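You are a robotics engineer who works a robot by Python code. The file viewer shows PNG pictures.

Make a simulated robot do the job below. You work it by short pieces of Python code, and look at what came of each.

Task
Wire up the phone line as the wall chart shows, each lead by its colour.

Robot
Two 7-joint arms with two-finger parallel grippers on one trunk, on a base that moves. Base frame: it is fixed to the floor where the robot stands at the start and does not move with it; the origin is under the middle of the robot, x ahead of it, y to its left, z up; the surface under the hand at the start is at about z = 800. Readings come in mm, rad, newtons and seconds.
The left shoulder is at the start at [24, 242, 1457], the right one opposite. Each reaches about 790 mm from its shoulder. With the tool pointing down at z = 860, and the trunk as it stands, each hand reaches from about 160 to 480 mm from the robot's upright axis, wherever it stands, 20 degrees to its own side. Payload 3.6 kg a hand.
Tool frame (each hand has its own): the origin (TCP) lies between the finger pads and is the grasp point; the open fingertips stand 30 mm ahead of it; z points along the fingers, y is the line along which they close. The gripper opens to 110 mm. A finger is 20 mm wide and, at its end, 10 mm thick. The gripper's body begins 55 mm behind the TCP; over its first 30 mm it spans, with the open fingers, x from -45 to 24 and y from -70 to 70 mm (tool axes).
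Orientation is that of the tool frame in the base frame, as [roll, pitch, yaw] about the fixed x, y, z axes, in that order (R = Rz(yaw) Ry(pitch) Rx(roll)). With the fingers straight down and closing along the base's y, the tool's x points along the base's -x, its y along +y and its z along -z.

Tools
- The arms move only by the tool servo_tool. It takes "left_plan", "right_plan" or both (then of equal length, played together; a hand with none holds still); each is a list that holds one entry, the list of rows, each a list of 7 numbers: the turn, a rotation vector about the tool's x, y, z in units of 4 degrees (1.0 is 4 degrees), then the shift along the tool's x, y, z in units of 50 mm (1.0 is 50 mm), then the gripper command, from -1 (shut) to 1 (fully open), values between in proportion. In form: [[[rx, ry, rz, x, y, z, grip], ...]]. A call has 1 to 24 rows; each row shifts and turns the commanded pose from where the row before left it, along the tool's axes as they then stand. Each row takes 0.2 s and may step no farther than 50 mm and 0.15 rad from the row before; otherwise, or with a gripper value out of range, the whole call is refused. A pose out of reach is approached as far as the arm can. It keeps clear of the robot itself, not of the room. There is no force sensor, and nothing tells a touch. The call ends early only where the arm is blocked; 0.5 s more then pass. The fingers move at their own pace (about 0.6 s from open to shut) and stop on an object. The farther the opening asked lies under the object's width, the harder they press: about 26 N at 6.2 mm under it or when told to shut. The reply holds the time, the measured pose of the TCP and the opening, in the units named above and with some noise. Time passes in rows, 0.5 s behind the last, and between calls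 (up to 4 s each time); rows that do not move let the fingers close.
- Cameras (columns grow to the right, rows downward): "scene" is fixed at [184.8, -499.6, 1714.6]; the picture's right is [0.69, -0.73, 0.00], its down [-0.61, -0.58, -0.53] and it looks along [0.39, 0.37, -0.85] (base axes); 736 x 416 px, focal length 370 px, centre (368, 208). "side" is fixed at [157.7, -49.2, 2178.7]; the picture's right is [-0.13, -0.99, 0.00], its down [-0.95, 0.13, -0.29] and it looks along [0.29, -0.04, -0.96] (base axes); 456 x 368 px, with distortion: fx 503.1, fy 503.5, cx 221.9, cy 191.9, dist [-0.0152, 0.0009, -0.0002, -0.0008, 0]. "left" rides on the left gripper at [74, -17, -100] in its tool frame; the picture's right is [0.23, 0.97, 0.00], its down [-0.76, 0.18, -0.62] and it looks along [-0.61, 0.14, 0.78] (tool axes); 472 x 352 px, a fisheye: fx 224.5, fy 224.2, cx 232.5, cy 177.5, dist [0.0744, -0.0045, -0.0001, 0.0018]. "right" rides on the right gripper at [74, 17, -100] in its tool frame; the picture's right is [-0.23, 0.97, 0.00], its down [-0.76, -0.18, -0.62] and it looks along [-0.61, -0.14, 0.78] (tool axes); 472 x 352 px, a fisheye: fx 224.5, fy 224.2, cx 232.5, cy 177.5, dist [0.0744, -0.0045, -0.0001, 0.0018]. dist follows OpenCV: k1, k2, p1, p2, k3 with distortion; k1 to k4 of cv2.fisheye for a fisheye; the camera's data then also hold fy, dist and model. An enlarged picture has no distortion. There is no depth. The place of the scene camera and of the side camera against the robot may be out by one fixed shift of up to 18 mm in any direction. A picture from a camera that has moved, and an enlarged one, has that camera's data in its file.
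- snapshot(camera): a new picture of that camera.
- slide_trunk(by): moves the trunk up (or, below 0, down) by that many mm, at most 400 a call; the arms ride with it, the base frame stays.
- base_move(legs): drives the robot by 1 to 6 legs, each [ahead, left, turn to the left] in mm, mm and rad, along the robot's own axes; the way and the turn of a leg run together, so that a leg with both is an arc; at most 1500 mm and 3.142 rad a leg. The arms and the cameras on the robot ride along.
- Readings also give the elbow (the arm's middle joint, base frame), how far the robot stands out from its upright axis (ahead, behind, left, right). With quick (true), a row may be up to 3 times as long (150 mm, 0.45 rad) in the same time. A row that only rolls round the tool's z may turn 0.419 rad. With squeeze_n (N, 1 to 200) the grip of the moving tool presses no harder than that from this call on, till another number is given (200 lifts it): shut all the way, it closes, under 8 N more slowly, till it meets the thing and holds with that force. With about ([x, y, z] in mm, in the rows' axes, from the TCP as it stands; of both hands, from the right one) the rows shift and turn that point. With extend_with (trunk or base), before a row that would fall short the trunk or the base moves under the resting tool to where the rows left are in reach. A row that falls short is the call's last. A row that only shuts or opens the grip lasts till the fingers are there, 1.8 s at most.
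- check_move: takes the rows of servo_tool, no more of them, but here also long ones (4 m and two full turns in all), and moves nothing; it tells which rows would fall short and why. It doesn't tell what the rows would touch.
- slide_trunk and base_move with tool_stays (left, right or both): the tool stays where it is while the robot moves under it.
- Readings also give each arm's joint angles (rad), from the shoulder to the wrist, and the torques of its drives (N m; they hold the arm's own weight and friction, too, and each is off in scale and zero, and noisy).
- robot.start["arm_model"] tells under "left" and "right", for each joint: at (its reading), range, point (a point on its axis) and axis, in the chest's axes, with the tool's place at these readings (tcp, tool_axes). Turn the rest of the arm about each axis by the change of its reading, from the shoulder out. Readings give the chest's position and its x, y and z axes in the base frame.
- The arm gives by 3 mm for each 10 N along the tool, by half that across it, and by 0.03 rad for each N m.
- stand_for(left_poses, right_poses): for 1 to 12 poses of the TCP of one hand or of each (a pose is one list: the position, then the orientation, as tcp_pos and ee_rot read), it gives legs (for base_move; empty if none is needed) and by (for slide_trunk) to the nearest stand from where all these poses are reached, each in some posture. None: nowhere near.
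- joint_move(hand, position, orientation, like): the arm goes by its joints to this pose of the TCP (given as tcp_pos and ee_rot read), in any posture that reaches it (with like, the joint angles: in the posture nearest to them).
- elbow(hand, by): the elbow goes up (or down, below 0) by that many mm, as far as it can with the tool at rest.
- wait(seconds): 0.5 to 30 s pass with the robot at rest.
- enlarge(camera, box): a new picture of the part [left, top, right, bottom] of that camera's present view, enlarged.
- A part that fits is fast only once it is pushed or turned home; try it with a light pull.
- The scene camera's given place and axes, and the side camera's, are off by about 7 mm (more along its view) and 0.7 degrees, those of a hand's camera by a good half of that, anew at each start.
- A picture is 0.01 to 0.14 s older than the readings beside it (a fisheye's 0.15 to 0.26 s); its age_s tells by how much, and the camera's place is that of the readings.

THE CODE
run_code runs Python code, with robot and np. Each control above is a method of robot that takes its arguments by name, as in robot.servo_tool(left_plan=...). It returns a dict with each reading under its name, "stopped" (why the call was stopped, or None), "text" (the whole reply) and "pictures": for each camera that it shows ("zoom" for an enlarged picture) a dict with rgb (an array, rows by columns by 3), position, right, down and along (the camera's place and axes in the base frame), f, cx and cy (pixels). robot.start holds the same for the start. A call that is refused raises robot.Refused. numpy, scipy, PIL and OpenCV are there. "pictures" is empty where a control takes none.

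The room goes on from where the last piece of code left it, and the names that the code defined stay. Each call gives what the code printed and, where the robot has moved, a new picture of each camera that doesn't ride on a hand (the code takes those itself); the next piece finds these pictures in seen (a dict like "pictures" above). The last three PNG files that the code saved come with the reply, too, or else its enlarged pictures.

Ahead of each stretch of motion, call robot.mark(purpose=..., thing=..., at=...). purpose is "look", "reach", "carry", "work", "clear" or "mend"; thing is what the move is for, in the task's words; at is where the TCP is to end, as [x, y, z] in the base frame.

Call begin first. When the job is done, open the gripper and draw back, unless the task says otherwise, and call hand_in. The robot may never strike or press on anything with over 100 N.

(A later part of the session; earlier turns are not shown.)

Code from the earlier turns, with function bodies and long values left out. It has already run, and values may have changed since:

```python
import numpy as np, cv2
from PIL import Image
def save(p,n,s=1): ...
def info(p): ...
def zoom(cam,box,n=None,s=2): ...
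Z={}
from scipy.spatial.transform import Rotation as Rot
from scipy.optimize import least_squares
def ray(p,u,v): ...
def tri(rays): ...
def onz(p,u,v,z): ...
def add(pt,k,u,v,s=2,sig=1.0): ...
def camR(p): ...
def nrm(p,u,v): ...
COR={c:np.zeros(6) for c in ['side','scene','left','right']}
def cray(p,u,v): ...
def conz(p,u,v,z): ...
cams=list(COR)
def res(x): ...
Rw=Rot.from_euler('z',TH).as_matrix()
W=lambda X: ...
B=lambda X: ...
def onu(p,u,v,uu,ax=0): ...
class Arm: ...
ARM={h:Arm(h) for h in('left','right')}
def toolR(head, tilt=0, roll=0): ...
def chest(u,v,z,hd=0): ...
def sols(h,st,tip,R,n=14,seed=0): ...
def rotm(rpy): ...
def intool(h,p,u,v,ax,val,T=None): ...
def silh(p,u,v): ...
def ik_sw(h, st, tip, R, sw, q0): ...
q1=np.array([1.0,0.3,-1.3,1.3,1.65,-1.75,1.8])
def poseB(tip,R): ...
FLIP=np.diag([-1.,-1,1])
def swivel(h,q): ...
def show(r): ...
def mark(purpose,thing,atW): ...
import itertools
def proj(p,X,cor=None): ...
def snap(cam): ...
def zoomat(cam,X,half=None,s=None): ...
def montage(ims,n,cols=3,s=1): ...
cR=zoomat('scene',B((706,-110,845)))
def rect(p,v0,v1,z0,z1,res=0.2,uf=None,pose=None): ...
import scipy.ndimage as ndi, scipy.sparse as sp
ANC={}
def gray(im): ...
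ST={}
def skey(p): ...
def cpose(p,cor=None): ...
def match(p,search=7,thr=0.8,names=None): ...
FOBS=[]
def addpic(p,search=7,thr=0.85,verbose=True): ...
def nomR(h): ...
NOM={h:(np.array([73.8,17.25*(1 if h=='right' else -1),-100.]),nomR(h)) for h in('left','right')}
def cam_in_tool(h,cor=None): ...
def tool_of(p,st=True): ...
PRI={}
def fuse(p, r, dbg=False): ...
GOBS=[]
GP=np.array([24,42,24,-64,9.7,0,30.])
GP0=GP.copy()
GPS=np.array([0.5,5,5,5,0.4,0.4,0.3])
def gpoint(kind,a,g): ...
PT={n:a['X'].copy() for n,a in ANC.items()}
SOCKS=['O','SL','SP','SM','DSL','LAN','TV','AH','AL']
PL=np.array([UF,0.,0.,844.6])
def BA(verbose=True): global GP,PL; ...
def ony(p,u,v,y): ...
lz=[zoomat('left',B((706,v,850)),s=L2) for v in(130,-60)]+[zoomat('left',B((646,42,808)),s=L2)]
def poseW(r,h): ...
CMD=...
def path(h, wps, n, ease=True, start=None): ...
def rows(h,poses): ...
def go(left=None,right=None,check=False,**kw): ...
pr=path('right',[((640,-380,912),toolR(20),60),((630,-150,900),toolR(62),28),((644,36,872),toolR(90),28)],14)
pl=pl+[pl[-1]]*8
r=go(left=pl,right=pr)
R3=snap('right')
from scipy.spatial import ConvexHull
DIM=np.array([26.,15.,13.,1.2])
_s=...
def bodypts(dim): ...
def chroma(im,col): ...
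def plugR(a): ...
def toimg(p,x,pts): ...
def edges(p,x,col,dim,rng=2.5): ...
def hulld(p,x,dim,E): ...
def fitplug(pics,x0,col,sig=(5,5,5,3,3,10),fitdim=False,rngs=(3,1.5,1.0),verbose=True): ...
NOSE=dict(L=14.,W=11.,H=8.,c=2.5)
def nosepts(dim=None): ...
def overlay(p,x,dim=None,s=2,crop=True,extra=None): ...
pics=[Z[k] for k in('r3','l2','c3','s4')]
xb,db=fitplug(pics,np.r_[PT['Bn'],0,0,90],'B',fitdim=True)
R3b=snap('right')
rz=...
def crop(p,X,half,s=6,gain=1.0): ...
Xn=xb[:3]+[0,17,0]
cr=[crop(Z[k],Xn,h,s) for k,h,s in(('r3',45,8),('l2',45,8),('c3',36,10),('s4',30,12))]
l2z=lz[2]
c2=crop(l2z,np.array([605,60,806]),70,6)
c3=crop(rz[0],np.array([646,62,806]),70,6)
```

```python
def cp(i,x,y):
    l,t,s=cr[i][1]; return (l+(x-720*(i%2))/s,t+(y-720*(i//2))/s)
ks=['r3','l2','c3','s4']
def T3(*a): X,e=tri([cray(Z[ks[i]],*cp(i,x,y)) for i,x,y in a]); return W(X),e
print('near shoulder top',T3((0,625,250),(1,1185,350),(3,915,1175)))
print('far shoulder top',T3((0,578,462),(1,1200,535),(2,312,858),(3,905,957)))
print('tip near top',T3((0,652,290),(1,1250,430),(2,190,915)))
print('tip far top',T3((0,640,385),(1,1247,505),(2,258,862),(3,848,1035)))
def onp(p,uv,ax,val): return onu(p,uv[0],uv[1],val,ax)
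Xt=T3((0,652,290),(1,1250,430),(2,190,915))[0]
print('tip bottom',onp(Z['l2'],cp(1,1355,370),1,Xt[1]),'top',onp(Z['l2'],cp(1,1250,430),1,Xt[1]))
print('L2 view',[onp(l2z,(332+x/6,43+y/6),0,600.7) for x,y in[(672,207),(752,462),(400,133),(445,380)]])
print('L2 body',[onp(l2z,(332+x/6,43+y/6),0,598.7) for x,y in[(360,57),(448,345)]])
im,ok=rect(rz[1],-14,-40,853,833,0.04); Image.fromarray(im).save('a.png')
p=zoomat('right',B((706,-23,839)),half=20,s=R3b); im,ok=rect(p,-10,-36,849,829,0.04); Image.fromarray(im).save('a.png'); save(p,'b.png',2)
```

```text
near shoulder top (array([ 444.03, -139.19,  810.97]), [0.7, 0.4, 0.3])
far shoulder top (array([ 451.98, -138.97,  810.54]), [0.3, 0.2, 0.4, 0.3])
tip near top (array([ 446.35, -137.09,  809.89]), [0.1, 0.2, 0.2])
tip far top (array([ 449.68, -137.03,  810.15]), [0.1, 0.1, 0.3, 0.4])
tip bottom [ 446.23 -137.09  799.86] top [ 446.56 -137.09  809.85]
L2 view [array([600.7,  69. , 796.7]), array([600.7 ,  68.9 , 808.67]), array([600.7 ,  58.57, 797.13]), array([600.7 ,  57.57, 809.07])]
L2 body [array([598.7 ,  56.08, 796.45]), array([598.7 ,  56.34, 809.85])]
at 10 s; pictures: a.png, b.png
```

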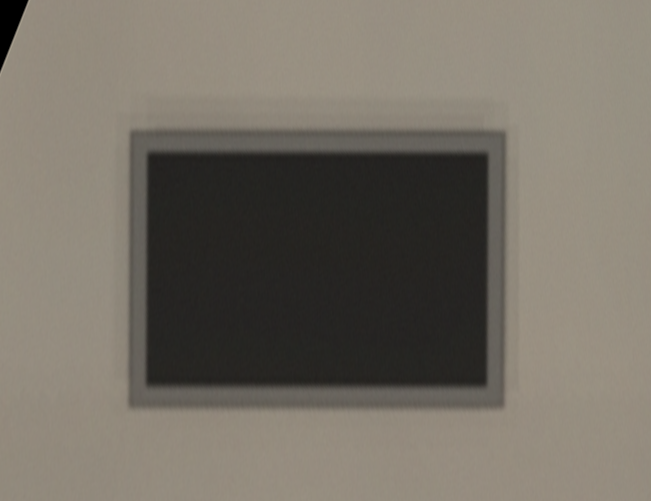

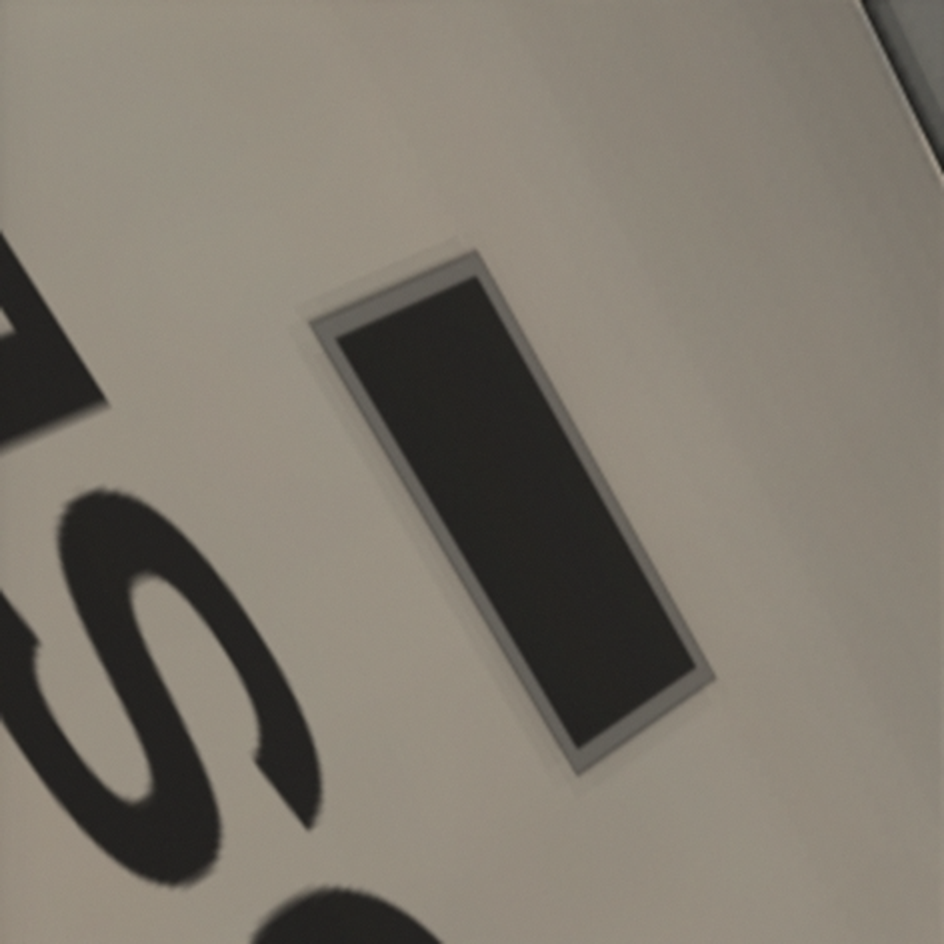

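```python
for i,o in enumerate(FOBS):
    if o[0] in('Yf','Yn','Rf','Rn','Bf','Bn'): FOBS[i]=o[:3]+(max(o[3],3.0),)
def addm(p,names=None,search=7,thr=0.85,sig=0.35,verbose=True):
    m=match(p,search,thr,names)
    for n,x in m.items(): FOBS.append((n,p,nrm(p,*x[0]),sig))
    if verbose: print(p['cam'],' '.join('%s(%.1f,%.1f,%.2f)'%(n,*x[1:]) for n,x in m.items()))
for p in [rz[1],R3b,zoomat('right',B((706,-25,870)),half=55,s=R3b)]: addm(p)
# finger tips at 28 mm opening
GOBS.append(('right','tip',(1,-1,28.0),nrm(rz[0],128/1.3,352/1.3),0.0015)); GOBS.append(('right','tip',(1,1,28.0),nrm(rz[0],463/1.3,280/1.3),0.0015))
BA()
DIM=np.array([25.,12.5,14.5,1.1]); NOSE=dict(L=14.,W=8.,H=11.7,c=2.3)
def nosepts(dim=None):
    a=(DIM if dim is None else dim)[0]/2; L,Wn,Hn,c=NOSE['L'],NOSE['W']/2,NOSE['H']/2,NOSE['c']
    ring=lambda x,w,h:[[x,w,h],[x,-w,h],[x,-w,-h],[x,w,-h]]
    return np.array(ring(a,Wn,Hn)+ring(a+L-c,Wn,Hn)+ring(a+L,Wn-2.3,Hn))
pics=[Z[k] for k in('r3','l2','c3','s4')]
xb,db=fitplug(pics,np.r_[PT['Bn'],0,0,90],'B',fitdim=True,sig=(5,5,5,.5,.5,10))
xb2,db2=fitplug(pics,np.r_[PT['Bf'],0,0,90],'B',fitdim=True,sig=(5,5,5,.5,.5,10))
rp=[rz[0],Z['s2'],Z['c2'],cR,[p for p in Z.values() if p.get('cam')=='left' and abs(p['position'][0]-454.9)<.2][2],Z['l1'],Z['rf1']]
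xRf,d=fitplug(rp,np.r_[PT['Rf'],0,0,90],'R',fitdim=True,sig=(5,5,5,2,2,10))
xRf=fitplug(rp,xRf,'R',sig=(5,5,5,2,2,10))
montage([overlay(p,xRf,None,4) for p in rp[:6]],'a.png',3)
```

```text
right DSL(3.7,-4.0,0.99) LAN(1.4,-4.0,0.99) Rt2(1.2,-3.3,0.97)
right DSL(3.7,-4.0,0.99) Rt1(3.6,-3.3,0.96) Ru1(3.5,-2.6,0.95)
right DSL(3.6,-4.0,0.99) Rt1(3.6,-3.3,0.95) Ru1(3.5,-2.5,0.94)
rms 0.28 max 2.7 GP [ 23.75  46.09  25.29 -64.2    9.79   1.07  29.98] PL [703.93   0.68   0.32 844.5 ]
  side [ 0.24 -0.04  0.41] [ 1.17 -6.61 10.36]
  scene [-0.53  0.16  0.36] [8.97 6.91 3.49]
  left [-0.04  0.11 -0.11] [3.2  0.78 0.67]
  right [ 0.1  -0.15 -0.15] [ 0.47 -2.17 -0.39]
  st ('left', np.float64(274.4), np.float64(16.7), np.float64(1242.5)) [0.03 0.07 0.02] [ 0.39 -0.22  0.29]
  st ('left', np.float64(454.9), np.float64(-124.6), np.float64(1240.7)) [ 0.03  0.08 -0.01] [ 0.44 -0.37 -1.  ]
  st ('right', np.float64(346.7), np.float64(-368.9), np.float64(1276.1)) [-0.01  0.01 -0.02] [ 0.08 -0.02 -0.39]
  st ('right', np.float64(527.6), np.float64(-509.5), np.float64(1276.9)) [-0.04 -0.01  0.05] [0.65 0.12 0.22]
  st ('right', np.float64(615.2), np.float64(-121.9), np.float64(970.2)) [ 0.04 -0.01 -0.01] [-1.61 -0.9  -0.4 ]
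{'O': [704.2, 324.6, 844.5], 'SL': [704.1, 197.2, 844.5], 'SP': [704.0, 149.1, 844.5], 'SM': [704.0, 101.1, 844.5], 'DSL': [703.9, -26.1, 844.5], 'AL': [703.7, -381.5, 844.5], 'Yf': [660.4, 269.6, 808.2], 'Yn': [620.2, 268.9, 808.2], 'Rf': [643.9, 44.4, 808.2], 'Rn': [603.1, 42.6, 808.1], 'Bf': [486.3, -162.4, 808.1], 'Bn': [446.4, -163.0, 808.2]}
plug [ 446.82 -163.15  806.64   -0.08    2.09   90.44] dim [24.96 12.35 14.68  1.02] n [35, 28, 32, 40] med 0.38
plug [ 486.78 -162.61  806.81    0.17    1.     89.9 ] dim [24.92 12.37 14.19  0.97] n [36, 29, 32, 40] med 0.43
plug [644.06  44.41 807.28   0.81  -0.36  92.71] dim [25.73 12.71 14.26  1.97] n [31, 34, 29, 29, 30, 30, 31] med 0.28
plug [644.06  44.5  807.24  -1.72   0.47  92.32] dim [25.  12.5 14.5  1.1] n [32, 38, 31, 31, 34, 34, 33] med 0.51
at 10 s; pictures: a.png
```

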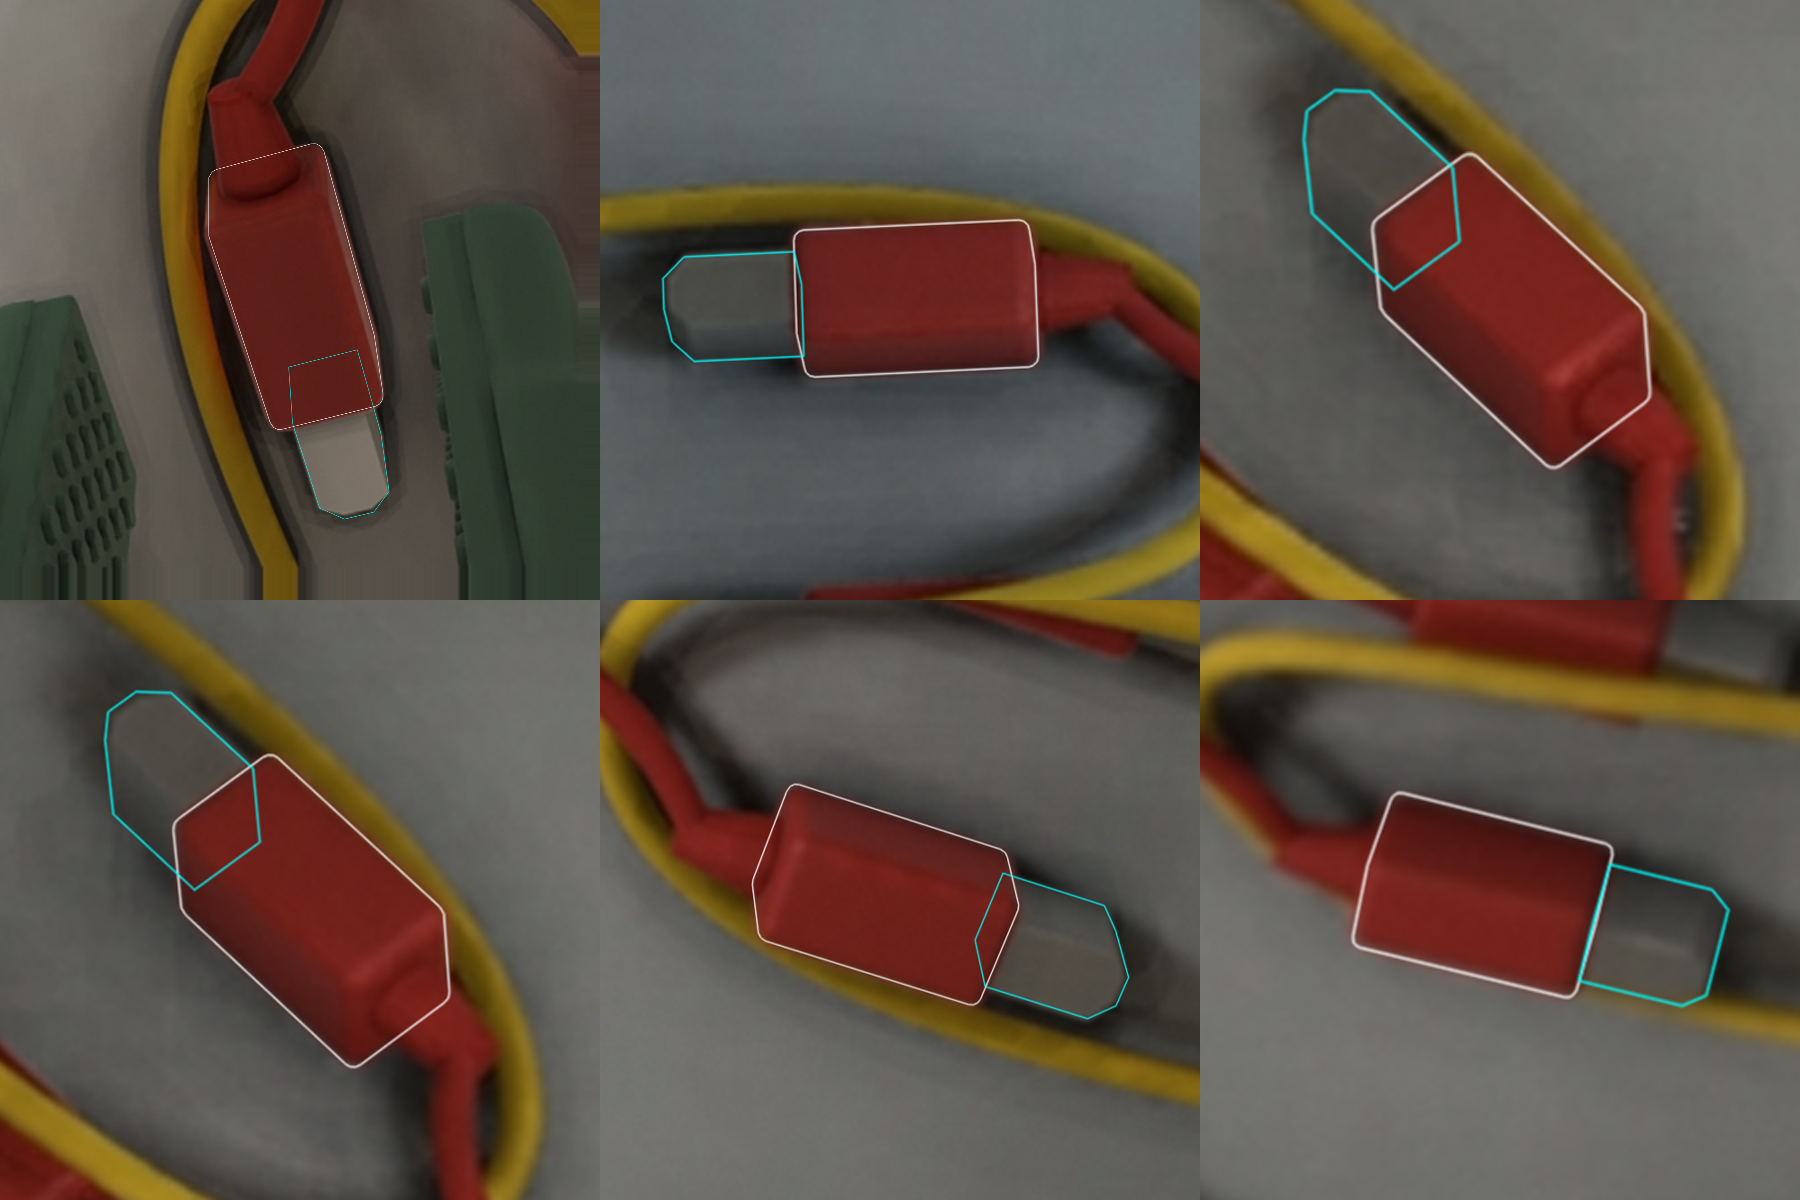

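```python
Rx=lambda a:Rot.from_euler('x',a,degrees=True).as_matrix()
Rz=lambda a:Rot.from_euler('z',a,degrees=True).as_matrix()
TV=20.
def gpose(X,Rp,xg=15.5,zt=-2.25,flip=False):
    R=Rp@toolR(0); return np.array(X)+Rp@[xg,0,zt+30],(R@FLIP if flip else R)
def vpose(X,F,back=0,xc=-8.5,t=None):
    R=F@toolR(0,TV if t is None else t); return np.array(X)+F@[xc,0,0]-R[:,2]*(24+back),R
def hand_poses(X,head,giver,lean=45):
    sg=1 if giver=='right' else -1
    Rp=Rz(head)@Rx(sg*lean); F=Rp@Rx(-sg*90); return Rp,F
def longrow(h,p,R,g,frm=None):
    p0,R0_=(frm or CMD[h])[:2]; return [float(x) for x in np.r_[cv2.Rodrigues(R0_.T@R)[0].ravel()/np.radians(4),R0_.T@(p-p0)/50,g/55-1]]
X=np.array([600,-40,890.]); Rp,F=hand_poses(X,0,'right')
g=gpose(X,Rp); v0=vpose(X,F,40); v1=vpose(X,F,0)
print(robot.check_move(left_plan=[[longrow('left',*v0,26),longrow('left',*v1,26,v0),[0,0,0,0,0,0,-0.75]]],right_plan=[[longrow('right',*g,12),[0,0,0,0,0,0,-0.78],[0,0,0,0,0,0,-0.78]]])['text'])
def chest(u,v,z,hd=0):
    return np.array([u,v,z])+Rz(hd)@[52.8,0,0], Rz(hd)@Rot.from_euler('y',0.1405).as_matrix()
def test(h,st,pose,q7=0.8,sws=(50,75,100),name=''):
    p,R=pose
    for sw in sws:
        q0=q1.copy(); q0[6]=q7; a=ik_sw(h,st,p+R[:,2]*24,R,sw,q0); el=a[2]
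        bad=(a[0]<ARM[h].rng[:,0]+.05)|(a[0]>ARM[h].rng[:,1]-.05)
        print('  %-5s %-6s sw%3d'%(h,name,sw),el.round(),a[0],'err',round(a[1]),'LIMIT' if bad.any() else '', 'wall %d handle %d'%(441-63-el[1],np.linalg.norm(el-[min(el[0],288),392,1043])-73) if h=='left' else '')
st=(192,-175,1196,25)
SX={n:np.array([704-12.5,PT[n][1],844.3]) for n in SOCKS}
test('left',st,gpose((620.2,268.9,807.2),Rz(90)),2.5,name='Yn')
test('left',st,gpose((660.4,269.6,807.2),Rz(90)),2.5,(75,),name='Yf')
test('left',st,gpose((603,42.6,807.2),Rz(90)),2.5,(75,),name='Rn')
for n in('Bf','Bn'): test('right',st,gpose((*PT[n][:2],807.2),Rz(90)),0.5,name=n)
for n in('O','SP'): test('left',st,vpose(SX[n],np.eye(3)),1,name=n)
for n in('SM','DSL','AL'): test('right',st,vpose(SX[n],np.eye(3)),1,(50,75),name=n)
for gv,X,hd in[('right',(600,80,890),10),('left',(600,60,890),10)]:
    Rp,F=hand_poses(X,hd,gv); o='left' if gv=='right' else 'right'
    test(gv,st,gpose(X,Rp),1.3,name='G'); test(o,st,vpose(X,F),1.3,name='V')
```

```text
every row is in reach
  left  Yn     sw 50 [ 331.  269. 1021.] [ 1.02  0.4  -0.8   1.14  1.49 -2.03  2.27] err 0  wall 109 handle 59
  left  Yn     sw 75 [ 335.  300. 1071.] [ 1.24  0.51 -1.27  1.14  1.71 -1.74  2.26] err 0  wall 77 handle 33
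  left  Yn     sw100 [ 351.  311. 1127.] [ 1.5   0.52 -1.78  1.14  1.94 -1.44  2.19] err 0  wall 67 handle 59
  left  Yf     sw 75 [ 377.  266. 1082.] [ 1.31  0.34 -1.3   0.83  1.72 -1.69  2.11] err 0  wall 112 handle 86
  left  Rn     sw 75 [ 379.  240. 1049.] [ 1.21  0.27 -1.43  1.5   1.68 -1.86  2.93] err 0  wall 138 handle 104
  right Bf     sw 50 [ 539. -419.  943.] [ 0.61  0.5  -1.15  2.29  1.68 -2.52  1.25] err 0  
  right Bf     sw 75 [ 618. -405. 1022.] [ 1.04  0.58 -1.59  2.29  1.57 -2.02  1.22] err 0  
  right Bf     sw100 [ 663. -358. 1114.] [ 1.48  0.49 -2.02  2.29  1.49 -1.56  1.24] err 0  
  right Bn     sw 50 [ 538. -409.  940.] [ 0.62  0.47 -1.28  2.34  1.67 -2.55  1.42] err 0  
  right Bn     sw 75 [ 618. -381. 1017.] [ 1.06  0.5  -1.69  2.34  1.55 -2.05  1.4 ] err 0  
  right Bn     sw100 [ 659. -326. 1108.] [ 1.47  0.38 -2.07  2.34  1.45 -1.59  1.43] err 0  
  left  O      sw 50 [ 323.  286. 1034.] [ 1.05  0.46 -0.76  1.12  1.33 -1.59  0.41] err 0  wall 92 handle 39
  left  O      sw 75 [ 323.  315. 1083.] [ 1.27  0.58 -1.25  1.12  1.56 -1.33  0.44] err 0  wall 62 handle 20
  left  O      sw100 [ 336.  325. 1139.] [ 1.53  0.59 -1.77  1.12  1.8  -1.04  0.41] err 0  wall 53 handle 53
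  left  SP     sw 50 [ 338.  240. 1000.] [ 0.97  0.31 -0.91  1.47  1.23 -1.78  0.94] err 0  wall 138 handle 93
  left  SP     sw 75 [ 353.  281. 1064.] [ 1.24  0.43 -1.34  1.47  1.38 -1.49  1.03] err 0  wall 97 handle 57
  left  SP     sw100 [ 375.  291. 1138.] [ 1.55  0.43 -1.81  1.47  1.51 -1.16  1.08] err 0  wall 86 handle 90
  right SM     sw 50 [ 558. -183. 1031.] [ 1.1  -0.17 -1.09  1.05  1.09 -2.02  2.1 ] err 0  
  right SM     sw 75 [ 589. -186. 1075.] [ 1.3  -0.11 -1.45  1.05  1.37 -1.84  2.19] err 0  
  right DSL    sw 50 [ 583. -307.  981.] [ 0.91  0.22 -1.04  1.67  1.29 -2.33  2.31] err 0  
  right DSL    sw 75 [ 635. -314. 1052.] [ 1.22  0.32 -1.43  1.67  1.44 -2.03  2.41] err 0  
  right AL     sw 50 [ 413. -581.  975.] [-0.19  0.77  0.15  2.33  1.24 -2.03  1.49] err 0  
  right AL     sw 75 [ 462. -630. 1065.] [-0.23  1.15 -0.01  2.33  1.2  -1.69  1.66] err 0  
  right G      sw 50 [ 588. -346.  980.] [ 0.87  0.34 -0.96  1.73  1.4  -1.31  1.62] err 0  
  right G      sw 75 [ 639. -358. 1053.] [ 1.19  0.46 -1.38  1.73  1.45 -0.94  1.69] err 0  
  right G      sw100 [ 667. -342. 1137.] [ 1.54  0.45 -1.84  1.73  1.47 -0.55  1.75] err 0  
  left  V      sw 50 [223. 285. 971.] [ 0.65  0.6  -0.7   1.89  1.64 -1.34  1.02] err 0  wall 93 handle 55
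  left  V      sw 75 [ 239.  340. 1050.] [ 1.02  0.8  -1.22  1.89  1.69 -0.91  0.97] err 0  wall 37 handle -20
  left  V      sw100 [ 274.  360. 1139.] [ 1.51  0.81 -1.85  1.89  1.81 -0.48  0.86] err 0  wall 18 handle 28
  left  G      sw 50 [ 307.  269. 1000.] [ 0.92  0.43 -0.82  1.5   2.05 -1.72  1.  ] err 0  wall 109 handle 59
  left  G      sw 75 [ 317.  311. 1066.] [ 1.2   0.57 -1.29  1.5   2.22 -1.33  0.81] err 0  wall 66 handle 15
  left  G      sw100 [ 338.  323. 1141.] [ 1.54  0.58 -1.8   1.5   2.52 -1.    0.53] err 0  wall 54 handle 56
  right V      sw 50 [ 561. -372.  954.] [ 0.74  0.39 -1.07  2.04  0.78 -1.35  2.07] err 0  
  right V      sw 75 [ 628. -371. 1033.] [ 1.11  0.49 -1.49  2.04  0.73 -1.17  2.41] err 0  
  right V      sw100 [ 664. -341. 1125.] [ 1.51  0.44 -1.92  2.04  0.61 -0.99  2.8 ] err 0
at 10 s; pictures: scene, side
```

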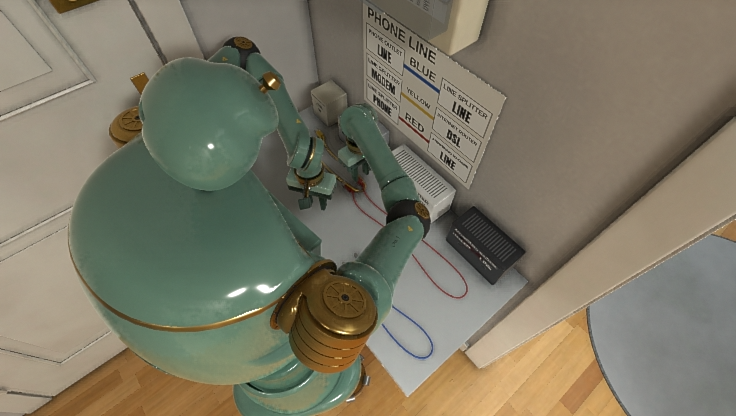

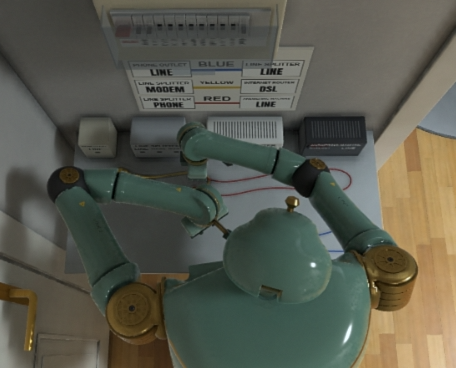

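```python
st=(192,-195,1196,25)
test('left',st,gpose((620.2,268.9,807.2),Rz(90)),2.5,(70,),name='Yn')
test('left',st,gpose((660.4,269.6,807.2),Rz(90)),2.5,(75,),name='Yf')
test('left',st,gpose((603,42.6,807.2),Rz(90)),2.5,(75,),name='Rn')
for n in('Bf','Bn'): test('right',st,gpose((*PT[n][:2],807.2),Rz(90)),0.5,(75,),name=n)
for n in('O',): test('left',st,vpose(SX[n],np.eye(3)),1,(70,),name=n)
test('left',st,vpose(SX['O'],np.eye(3),40),1,(70,),name='O back')
for n in('SM','AL'): test('right',st,vpose(SX[n],np.eye(3)),1,(60,),name=n)
test('right',st,vpose(SX['AL']-[50,0,0],np.eye(3)),1,(60,),name='AL pre')
for gv,X,hd in[('right',(620,-20,890),0),('right',(620,20,890),0),('left',(610,20,890),0),('left',(600,-150,890),0)]:
    Rp,F=hand_poses(X,hd,gv); o='left' if gv=='right' else 'right'; print(gv,X)
    test(gv,st,gpose(X,Rp),1.3,(70,100),name='G'); test(o,st,vpose(X,F,40),1.3,(70,100),name='V')
```

```text
left  Yn     sw 70 [ 333.  277. 1064.] [ 1.2   0.5  -1.17  1.08  1.67 -1.79  2.19] err 0  wall 100 handle 51
  left  Yf     sw 75 [ 380.  244. 1085.] [ 1.32  0.34 -1.29  0.74  1.72 -1.67  2.03] err 0  wall 133 handle 106
  left  Rn     sw 75 [ 371.  230. 1050.] [ 1.21  0.31 -1.41  1.5   1.68 -1.86  2.89] err 0  wall 147 handle 109
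  right Bf     sw 75 [ 621. -403. 1022.] [ 1.07  0.52 -1.59  2.23  1.59 -2.01  1.23] err 0  
  right Bn     sw 75 [ 618. -380. 1017.] [ 1.08  0.44 -1.69  2.29  1.57 -2.04  1.4 ] err 0  
  left  O      sw 70 [ 324.  292. 1076.] [ 1.23  0.56 -1.14  1.05  1.54 -1.36  0.36] err 0  wall 86 handle 38
  left  O back sw 70 [ 307.  308. 1089.] [ 1.26  0.64 -1.12  1.2   1.59 -1.47  0.46] err 0  wall 69 handle 24
  right SM     sw 60 [ 559. -184. 1058.] [ 1.21 -0.23 -1.23  0.91  1.17 -1.89  2.08] err 0  
  right AL     sw 60 [ 448. -618. 1006.] [-0.12  0.93 -0.03  2.33  1.23 -1.94  1.65] err 0  
  right AL pre sw 60 [ 413. -628. 1005.] [-0.29  0.9   0.03  2.49  1.17 -1.98  1.72] err 0 LIMIT 
right (620, -20, 890)
  right G      sw 70 [ 616. -463. 1031.] [ 0.98  0.7  -1.19  1.98  1.29 -1.03  1.87] err 0  
  right G      sw100 [ 662. -445. 1142.] [ 1.54  0.72 -1.87  1.98  1.12 -0.58  2.13] err 0  
  left  V      sw 70 [ 278.  300. 1043.] [ 1.06  0.66 -1.18  1.87  1.79 -1.09  0.96] err 0  wall 77 handle 18
  left  V      sw100 [ 312.  323. 1151.] [ 1.58  0.69 -1.84  1.87  2.   -0.57  0.74] err 0  wall 55 handle 57
right (620, 20, 890)
  right G      sw 70 [ 625. -423. 1033.] [ 1.05  0.58 -1.25  1.88  1.26 -1.03  1.91] err 0  
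  right G      sw100 [ 667. -405. 1140.] [ 1.54  0.59 -1.86  1.88  1.14 -0.59  2.16] err 0  
  left  V      sw 70 [ 262.  311. 1047.] [ 1.04  0.72 -1.12  1.82  1.91 -1.13  0.83] err 0  wall 67 handle 8
  left  V      sw100 [ 293.  334. 1154.] [ 1.58  0.76 -1.83  1.82  2.19 -0.64  0.54] err 0  wall 44 handle 52
left (610, 20, 890)
  left  G      sw 70 [ 349.  260. 1058.] [ 1.2   0.43 -1.22  1.33  2.29 -1.54  0.74] err 0  wall 118 handle 73
  left  G      sw100 [ 371.  275. 1137.] [ 1.54  0.44 -1.79  1.33  2.64 -1.18  0.43] err 0  wall 102 handle 98
  right V      sw 70 [ 618. -416. 1020.] [ 1.03  0.55 -1.4   2.25  0.74 -1.49  2.65] err 0  
  right V      sw100 [ 668. -381. 1139.] [ 1.55  0.51 -1.93  2.25  0.67 -1.3   3.08] err 0 LIMIT 
left (600, -150, 890)
  left  G      sw 70 [ 395.  191. 1045.] [ 1.2   0.16 -1.36  1.46  2.   -1.28  1.01] err 0  wall 186 handle 154
  left  G      sw100 [ 424.  203. 1131.] [ 1.53  0.16 -1.82  1.46  2.35 -0.86  0.74] err 0  wall 174 handle 175
  right V      sw 70 [ 507. -607. 1031.] [ 0.25  1.08 -0.74  2.63  0.67 -1.21  2.23] err 0 LIMIT 
  right V      sw100 [ 598. -580. 1142.] [ 1.43  1.18 -2.02  2.63  0.35 -1.08  2.81] err 0 LIMIT
at 10 s; pictures: none, as the robot has not moved
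```

```python
def segd(a,b,c,d):
    s=np.linspace(0,1,15)[:,None]; P1=a+(b-a)*s; P2=c+(d-c)*s; return np.linalg.norm(P1[:,None]-P2[None],axis=2).min()
HND=[(np.array([170,390,1043.]),np.array([290,394,1043.])),(np.array([290,394,1043.]),np.array([290,441,1043.]))]
def clear(q,c,Rc):
    ps=(Rc@ARM['left'].fk(q,True)[2].T).T+c
    return min(segd(a,b,*hd) for a,b in((ps[1],ps[3]),(ps[3],ps[5])) for hd in HND)-73
def score(h,st,pose,q7=1.0,sws=(60,80,100)):
    p,R=pose; c,Rc=chest(*st); m=9; cl=999
    for sw in sws:
        q0=q1.copy(); q0[6]=q7; a=ik_sw(h,st,p+R[:,2]*24,R,sw,q0); q=a[0]
        m=min(m,(q-ARM[h].rng[:,0]).min(),(ARM[h].rng[:,1]-q).min(),abs(q[5]))
        if h=='left': cl=min(cl,clear(q,c,Rc),441-63-a[2][1])
    return round(m,2),round(cl)
for gv,vs in(('right',(-60,-20,20)),('left',(0,40,80))):
  for v in vs:
    for lean in (45,55):
      for t in (10,20):
        X=(625,v,880); Rp,F=hand_poses(X,0,gv,lean); o='left' if gv=='right' else 'right'
        print(gv,v,'Glean',lean,'t',t,'G',score(gv,st,gpose(X,Rp),sws=(70,100)),'V',score(o,st,vpose(X,F,35,t=t),sws=(70,100)))
```

```text
right -60 Glean 45 t 10 G (np.float64(0.48), 999) V (np.float64(0.61), 58)
right -60 Glean 45 t 20 G (np.float64(0.48), 999) V (np.float64(0.52), 41)
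right -60 Glean 55 t 10 G (np.float64(0.28), 999) V (np.float64(0.76), 74)
right -60 Glean 55 t 20 G (np.float64(0.28), 999) V (np.float64(0.61), 53)
right -20 Glean 45 t 10 G (np.float64(0.55), 999) V (np.float64(0.5), 41)
right -20 Glean 45 t 20 G (np.float64(0.55), 999) V (np.float64(0.56), 26)
right -20 Glean 55 t 10 G (np.float64(0.31), 999) V (np.float64(0.76), 52)
right -20 Glean 55 t 20 G (np.float64(0.31), 999) V (np.float64(0.63), 33)
right 20 Glean 45 t 10 G (np.float64(0.56), 999) V (np.float64(0.39), 29)
right 20 Glean 45 t 20 G (np.float64(0.56), 999) V (np.float64(0.63), 15)
right 20 Glean 55 t 10 G (np.float64(0.33), 999) V (np.float64(0.66), 36)
right 20 Glean 55 t 20 G (np.float64(0.33), 999) V (np.float64(0.66), 19)
left 0 Glean 45 t 10 G (np.float64(0.22), 97) V (np.float64(0.29), 999)
left 0 Glean 45 t 20 G (np.float64(0.22), 97) V (np.float64(-0.02), 999)
left 0 Glean 55 t 10 G (np.float64(-0.02), 96) V (np.float64(0.38), 999)
left 0 Glean 55 t 20 G (np.float64(-0.02), 96) V (np.float64(0.08), 999)
left 40 Glean 45 t 10 G (np.float64(0.16), 85) V (np.float64(0.27), 999)
left 40 Glean 45 t 20 G (np.float64(0.16), 85) V (np.float64(-0.03), 999)
left 40 Glean 55 t 10 G (np.float64(-0.08), 87) V (np.float64(0.39), 999)
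left 40 Glean 55 t 20 G (np.float64(-0.08), 87) V (np.float64(0.1), 999)
left 80 Glean 45 t 10 G (np.float64(0.09), 77) V (np.float64(0.28), 999)
left 80 Glean 45 t 20 G (np.float64(0.09), 77) V (np.float64(-0.01), 999)
left 80 Glean 55 t 10 G (np.float64(-0.14), 83) V (np.float64(0.42), 999)
left 80 Glean 55 t 20 G (np.float64(-0.14), 83) V (np.float64(0.13), 999)
at 10 s; pictures: none, as the robot has not moved
```

```python
TV=12.
def trueW(p): t,R=tool_of(p); return W(t),Rw.T@R
# height of the yellow cable beside the plug
o,d=cray(rz[0],272/1.3,470/1.3); best=[]
for x,y in[(420,449),(400,449),(380,449),(360,450),(340,452),(320,454)]:
    X,e=tri([(o,d),cray(Z['s2'],x/2,y/2)]); best.append((e[0],W(X)))
print(sorted(best,key=lambda a:a[0])[:2])
p,R=trueW(R3b); print(p,CMD['right'][0]); CMD['right']=[p,R,28.]
g=gpose(xRf[:3],Rz(xRf[5]),zt=-1.2); print(g[0])
mark('reach','red lead',g[0])
pr=path('right',[(g[0]+[0,-1,14],g[1],23),(g[0],g[1],22)],5)
r=go(right=pr)
R4=snap('right'); fuse(R4,r,True)
z1=zoomat('right',B(xRf[:3]+[0,10,0]),s=R4); z2=zoomat('right',B((704,-30,862)),half=70,s=R4)
for p in(z2,R4): print({n:np.round(x[1:],2).tolist() for n,x in match(p).items()})
montage([overlay(z1,xRf,crop=False,s=1),z2],'a.png',2,1.8)
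```

```text
[(0.0, array([655.85,  59.55, 805.67])), (0.6, array([657.83,  64.7 , 797.8 ]))]
[644.16  33.52 869.61] [644.  36. 872.]
[643.43  59.99 836.04]
t 11.4 stopped: None base [181.9, -140.1, 0.002] chest [232.8, -140.7, 1195.9]
  left tcp [480.15  15.73 895.9 ] rpy [-0.09 -0.23 34.75] open 27.9 elbow [ 501.  293. 1151.] sw 100 q [ 1.6   0.5  -1.89  2.33  1.73 -1.65  2.85]
  right tcp [643.71  63.46 835.1 ] rpy [-0.26 -0.17 92.28] open 22.0 elbow [ 535. -206. 1041.] sw 59 q [ 1.14 -0.26 -1.27  0.97  1.49 -1.93  0.28]
  err right [ 0.28  3.47 -0.94] [ 0.18 -0.26 -0.04]
  cam [642.65  63.82 835.9 ] tcp [643.71  63.46 835.1 ] fk [644.51  63.68 836.3 ] [ 0.04 -0.12  0.02] [ 0.06 -0.04 -0.04]
{'DSL': [-1.65, -2.71, 0.99], 'Rt1': [-1.56, -1.99, 0.96]}
{'DSL': [-1.56, -2.79, 1.0]}
at 11 s; pictures: scene, side, a.png
```

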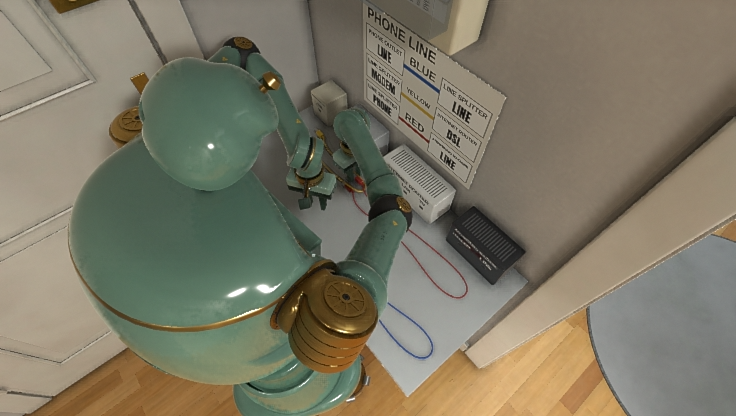

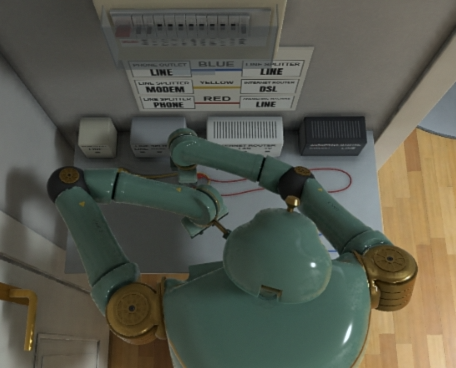

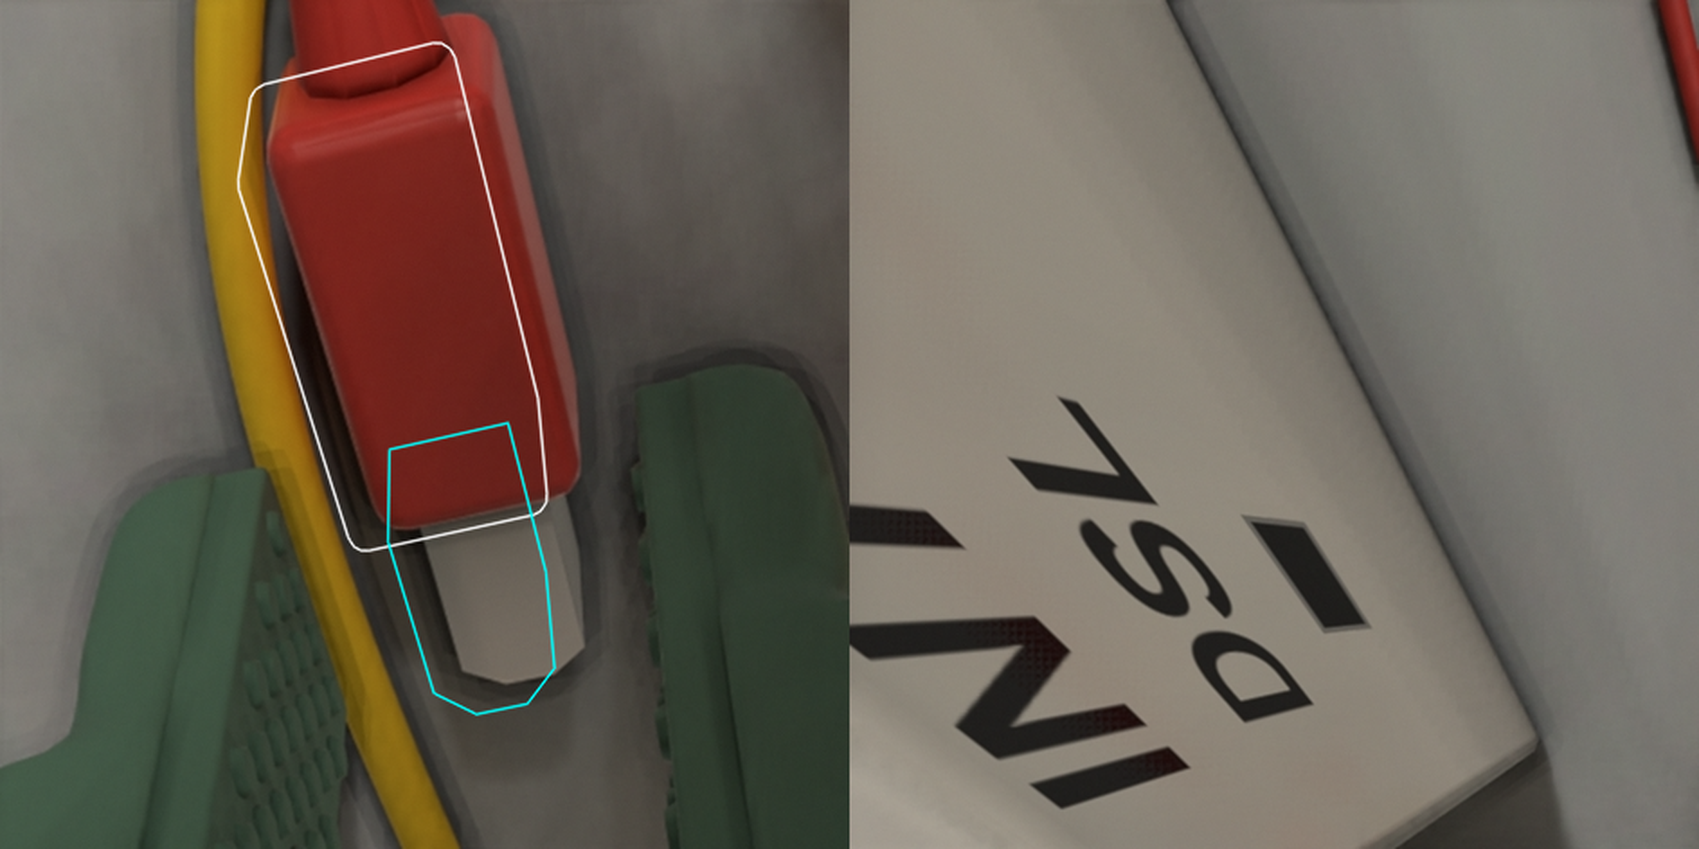

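```python
def rel(p,x):
    t,R=trueW(p); Rp=R.T@plugR(x[3:6]); return R.T@(x[:3]-t),Rp
addm(z2); addm(R4)
z3=zoomat('right',B(xRf[:3]+[0,3,0]),half=50,s=R4)
x=fitplug([z1,z3],xRf+[-2,-2,0,0,0,0],'R',sig=(5,5,1.0,1,1,2))
print(rel(R4,x)[0], trueW(R4)[0])
x2=fitplug([z1,z3],xRf+[-2,-2,0,0,0,0],'R',sig=(5,5,5,1,1,2))
print(rel(R4,x2)[0])
montage([overlay(z3,x,s=2)],'a.png',1,1.3)
```

```text
right DSL(-1.7,-2.7,0.99) Rt1(-1.6,-2.0,0.96)
right DSL(-1.6,-2.8,1.00)
plug [641.6   42.76 808.5    0.41   0.43  92.64] dim [25.  12.5 14.5  1.1] n [33, 33] med 0.09
[21.06  1.96 27.35] [642.65  63.82 835.9 ]
plug [641.55  42.56 808.87   0.18   0.57  92.56] dim [25.  12.5 14.5  1.1] n [33, 33] med 0.09
[21.26  2.01 26.98]
at 11 s; pictures: a.png
```

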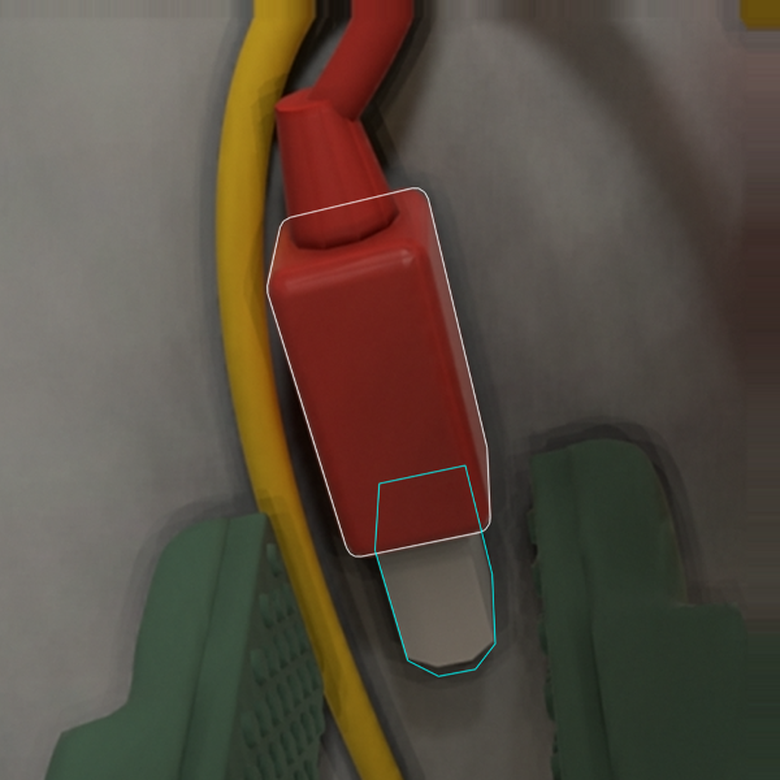

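```python
def addplug(name,pics,x0,col,sig=0.5):
    PT[name]=np.array(x0[:3])
    for p in pics:
        x=fitplug([p],x0,col,sig=(3,3,3,.5,.5,.7),verbose=False); FOBS.append((name,p,nrm(p,*proj(p,B(x[:3]))),sig))
FOBS[:]=[o for o in FOBS if o[0] not in('Rf','Bn','Bf')]
addplug('Rf',rp,xRf,'R'); addplug('Rf',[z3],x2,'R'); addplug('Bn',pics,np.r_[xb[:3],0,0,90.3],'B'); addplug('Bf',pics,np.r_[xb2[:3],0,0,90],'B')
FOBS[:]=[o for o in FOBS if o[0] not in('Yf','Yn','Rn')]
yp=[Z[k] for k in('s1','c1','r1','l1')]
xYf=fitplug(yp,[660.4,269.6,807.2,0,0,90],'Y',sig=(5,5,5,.5,.5,5)); xYn=fitplug(yp,[620.2,268.9,807.2,0,0,90],'Y',sig=(5,5,5,.5,.5,5))
addplug('Yf',yp,xYf,'Y'); addplug('Yn',yp,xYn,'Y')
LOOSE={skey(R3b)}
import inspect
def BA(verbose=True,nfev=12):
    global GP,PL
    sts=sorted({skey(p) for n,p,_,_ in FOBS if p['cam'] in('left','right')},key=lambda k:[skey(o[1]) for o in FOBS].index(k)); names=sorted({n for n,*_ in FOBS})
    i_s=24; i_p=i_s+6*len(sts); i_g=i_p+3*len(names)
    x0=np.r_[np.concatenate([COR[c] for c in cams]),np.concatenate([ST.get(s,PRI.get(s,np.zeros(6))) for s in sts]),np.concatenate([PT[n] for n in names]),GP,PL]
    grp={}
    for n,p,d,s in FOBS: grp.setdefault(skey(p),[p,[]])[1].append((names.index(n),d,s/p['f']*d[2]))
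    G=[(p['cam'],sts.index(k) if k in sts else -1,np.array(p['position'],float),camR(p),np.array([a[0] for a in l]),np.array([a[1] for a in l]),np.array([max(a[2],1.2e-4 if p['cam'] in('side','scene') else 4e-4) for a in l])) for k,(p,l) in grp.items()]
    ia=np.array([names.index(n) for n in names if n in ANC]); isock=np.array([n in SOCKS for n in names if n in ANC]); ipl=[names.index(n) for n in('Yf','Yn','Rf','Bf','Bn')]
    def f(x):
        cor={c:x[6*i:6*i+6] for i,c in enumerate(cams)}; X=x[i_p:i_g].reshape(-1,3); XB=X@Rw.T; g=x[i_g:i_g+7]; pl=x[i_g+7:]; out=[]
        for cam,si,o,R,idx,d,sg in G:
            if si>=0:
                s=x[i_s+6*si:i_s+6*si+6]; o=o+R@s[3:]; R=R@cv2.Rodrigues(s[:3])[0]
            c=cor[cam]; o=o+R@c[3:]; R=R@cv2.Rodrigues(c[:3])[0]
            e=(XB[idx]-o)@R; e/=np.linalg.norm(e,axis=1)[:,None]; out.append(((e-d)/sg[:,None]).ravel())
        ct={h:cam_in_tool(h,cor) for h in NOM}
        for h,kind,a,d,sg in GOBS:
            o,R=ct[h]; e=R.T@(gpoint(kind,a,g)-o); out.append((e/np.linalg.norm(e)-d)/sg)
        for c in cams:
            fx=c in('side','scene'); out+= [cor[c][:3]/(0.008 if fx else 0.005),cor[c][3:]/(10 if fx else 2.5)]
        for si,k in enumerate(sts):
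            s=x[i_s+6*si:i_s+6*si+6]-PRI.get(k,np.zeros(6)); m=4 if k in LOOSE else 1; out+=[s[:3]/0.0015/m,s[3:]/0.8/m]
        out.append((g-GP0)/GPS)
        out.append((X[ia,0]-pl[0]-pl[1]*X[ia,1]/1000-pl[2]*(~isock))/0.15); out.append([pl[2]/0.5])
        out.append((X[ia[isock],2]-pl[3])/0.08); out.append((X[ipl,2]-X[ipl,2].mean())/0.3)
        return np.concatenate(out)
    x=x0.copy(); eps=np.ones(len(x))*1e-3; eps[[i for i in range(i_p) if i%6<3]]=1e-6
    for it in range(5):
        r=f(x); w=1/np.sqrt(np.sqrt(1+(r/2)**2)); J=np.empty((len(r),len(x)))
        for j in range(len(x)): y=x.copy(); y[j]+=eps[j]; J[:,j]=(f(y)-r)/eps[j]
        dx=np.linalg.lstsq(J*w[:,None],-r*w,rcond=None)[0]; x+=dx
        if np.abs(dx).max()<0.02: break
    r=f(x)
    for i,c in enumerate(cams): COR[c]=x[6*i:6*i+6]
    for i,k in enumerate(sts): ST[k]=x[i_s+6*i:i_s+6*i+6]
    for i,n in enumerate(names): PT[n]=x[i_p+3*i:i_p+3*i+3]
    GP=x[i_g:i_g+7]; PL=x[i_g+7:]
    for n in ANC: ANC[n]['X']=PT[n].copy()
    if verbose:
        print('rms',np.sqrt(np.mean(r**2)).round(2),'max',np.abs(r).max().round(1),'GP',GP,'PL',PL)
        for c in cams: print(' ',c,np.degrees(COR[c][:3]),COR[c][3:])
        for k in sts[-6:]:
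            d=ST[k]-PRI.get(k,np.zeros(6)); R=camR(grp[k][0]); print('  st',k[0],np.array(k[1:4]),np.degrees(d[:3]),W(R@d[3:]))
        print({n:PT[n].round(1).tolist() for n in['O','SL','SP','SM','DSL','AL','Yf','Yn','Rf','Bf','Bn']})
GP0[5]=1.0
BA()
x=fitplug([z1,z3],np.r_[PT['Rf'],0,0,92.5],'R',sig=(3,3,1.0,1,1,2)); print(rel(R4,x)[0],trueW(R4)[0])
```

```text
plug [660.74 269.56 807.1   -1.47   0.29  91.  ] dim [25.  12.5 14.5  1.1] n [39, 30, 30, 32] med 0.36
plug [620.63 268.8  807.    -1.04   0.29  91.18] dim [25.  12.5 14.5  1.1] n [39, 30, 30, 32] med 0.3
rms 0.55 max 8.7 GP [ 23.84  46.03  25.25 -64.35   9.78   1.13  29.98] PL [703.29   1.05   0.32 845.22]
  side [0.31 0.07 0.44] [-0.65 -4.91 12.26]
  scene [-0.48  0.26  0.33] [7.36 8.25 4.11]
  left [-0.02  0.08 -0.1 ] [3.26 0.85 0.56]
  right [ 0.1  -0.12 -0.17] [ 0.39 -2.12 -0.49]
  st right [ 346.7 -368.9 1276.1] [-0.02 -0.02 -0.  ] [-0.49 -0.19  0.01]
  st left [ 274.4   16.7 1242.5] [ 0.04  0.04 -0.01] [ 0.23  0.01 -0.45]
  st left [ 454.9 -124.6 1240.7] [ 0.03  0.05 -0.  ] [-1.15 -0.33  0.65]
  st right [ 527.6 -509.5 1276.9] [-0.01 -0.03  0.08] [-0.05  0.27 -0.21]
  st right [ 615.2 -121.9  970.2] [-0.87  0.47 -0.03] [ 0.25 -4.43  1.62]
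  st right [620.9 -95.2 935.7] [ 0.02  0.02 -0.08] [1.61 0.45 0.24]
{'O': [703.6, 323.0, 845.2], 'SL': [703.5, 195.9, 845.2], 'SP': [703.5, 147.9, 845.2], 'SM': [703.4, 100.0, 845.2], 'DSL': [703.3, -26.7, 845.2], 'AL': [702.9, -381.8, 845.2], 'Yf': [660.5, 268.2, 807.6], 'Yn': [620.4, 267.4, 807.5], 'Rf': [643.9, 43.4, 807.2], 'Bf': [486.5, -163.3, 807.7], 'Bn': [446.6, -163.8, 807.6]}
plug [643.8   43.08 808.19   0.51   0.01  92.81] dim [25.  12.5 14.5  1.1] n [33, 33] med 0.09
[20.97  1.92 27.46] [644.75  64.05 835.7 ]
at 11 s; pictures: none, as the robot has not moved
```

```python
p,R=trueW(R4); CMD['right']=[p,R,22.]
p1=p+R@[5.3,1.6,-0.6]
mark('reach','red lead',p1)
r=go(right=[(p1,R,22),(p1,R,22),(p1,R,0)])
R5=snap('right'); fuse(R5,r,True)
z5=zoomat('right',B(x[:3]+[0,3,0]),half=50,s=R5)
x5=fitplug([z5],np.r_[x[:3],0,0,92.3],'R',sig=(4,4,1.5,1,1,2)); print(rel(R5,x5)[0])
montage([overlay(z5,x5,s=2)],'a.png',1,1.3)
```

```text
t 12.6 stopped: None base [181.9, -140.1, 0.002] chest [232.8, -140.7, 1195.9]
  left tcp [480.25  15.74 895.9 ] rpy [-0.09 -0.23 34.75] open 27.9 elbow [ 501.  293. 1151.] sw 100 q [ 1.6   0.5  -1.89  2.33  1.73 -1.65  2.85]
  right tcp [643.59  57.69 834.6 ] rpy [-0.26 -0.17 92.28] open 11.8 elbow [ 538. -213. 1037.] sw 59 q [ 1.13 -0.23 -1.27  1.01  1.5  -1.94  0.3 ]
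  err right [ 0.22 -1.   -1.69] [ 0.06 -0.03 -0.06]
  cam [643.01  58.21 834.84] tcp [643.59  57.69 834.6 ] fk [643.98  57.41 836.74] [-0.14 -0.09  0.07] [-0.1  -0.09 -0.03]
plug [643.41  43.61 808.32   0.14   0.45  92.28] dim [25.  12.5 14.5  1.1] n [34] med 0.41
[14.74  0.24 26.44]
at 13 s; pictures: scene, side, a.png
```

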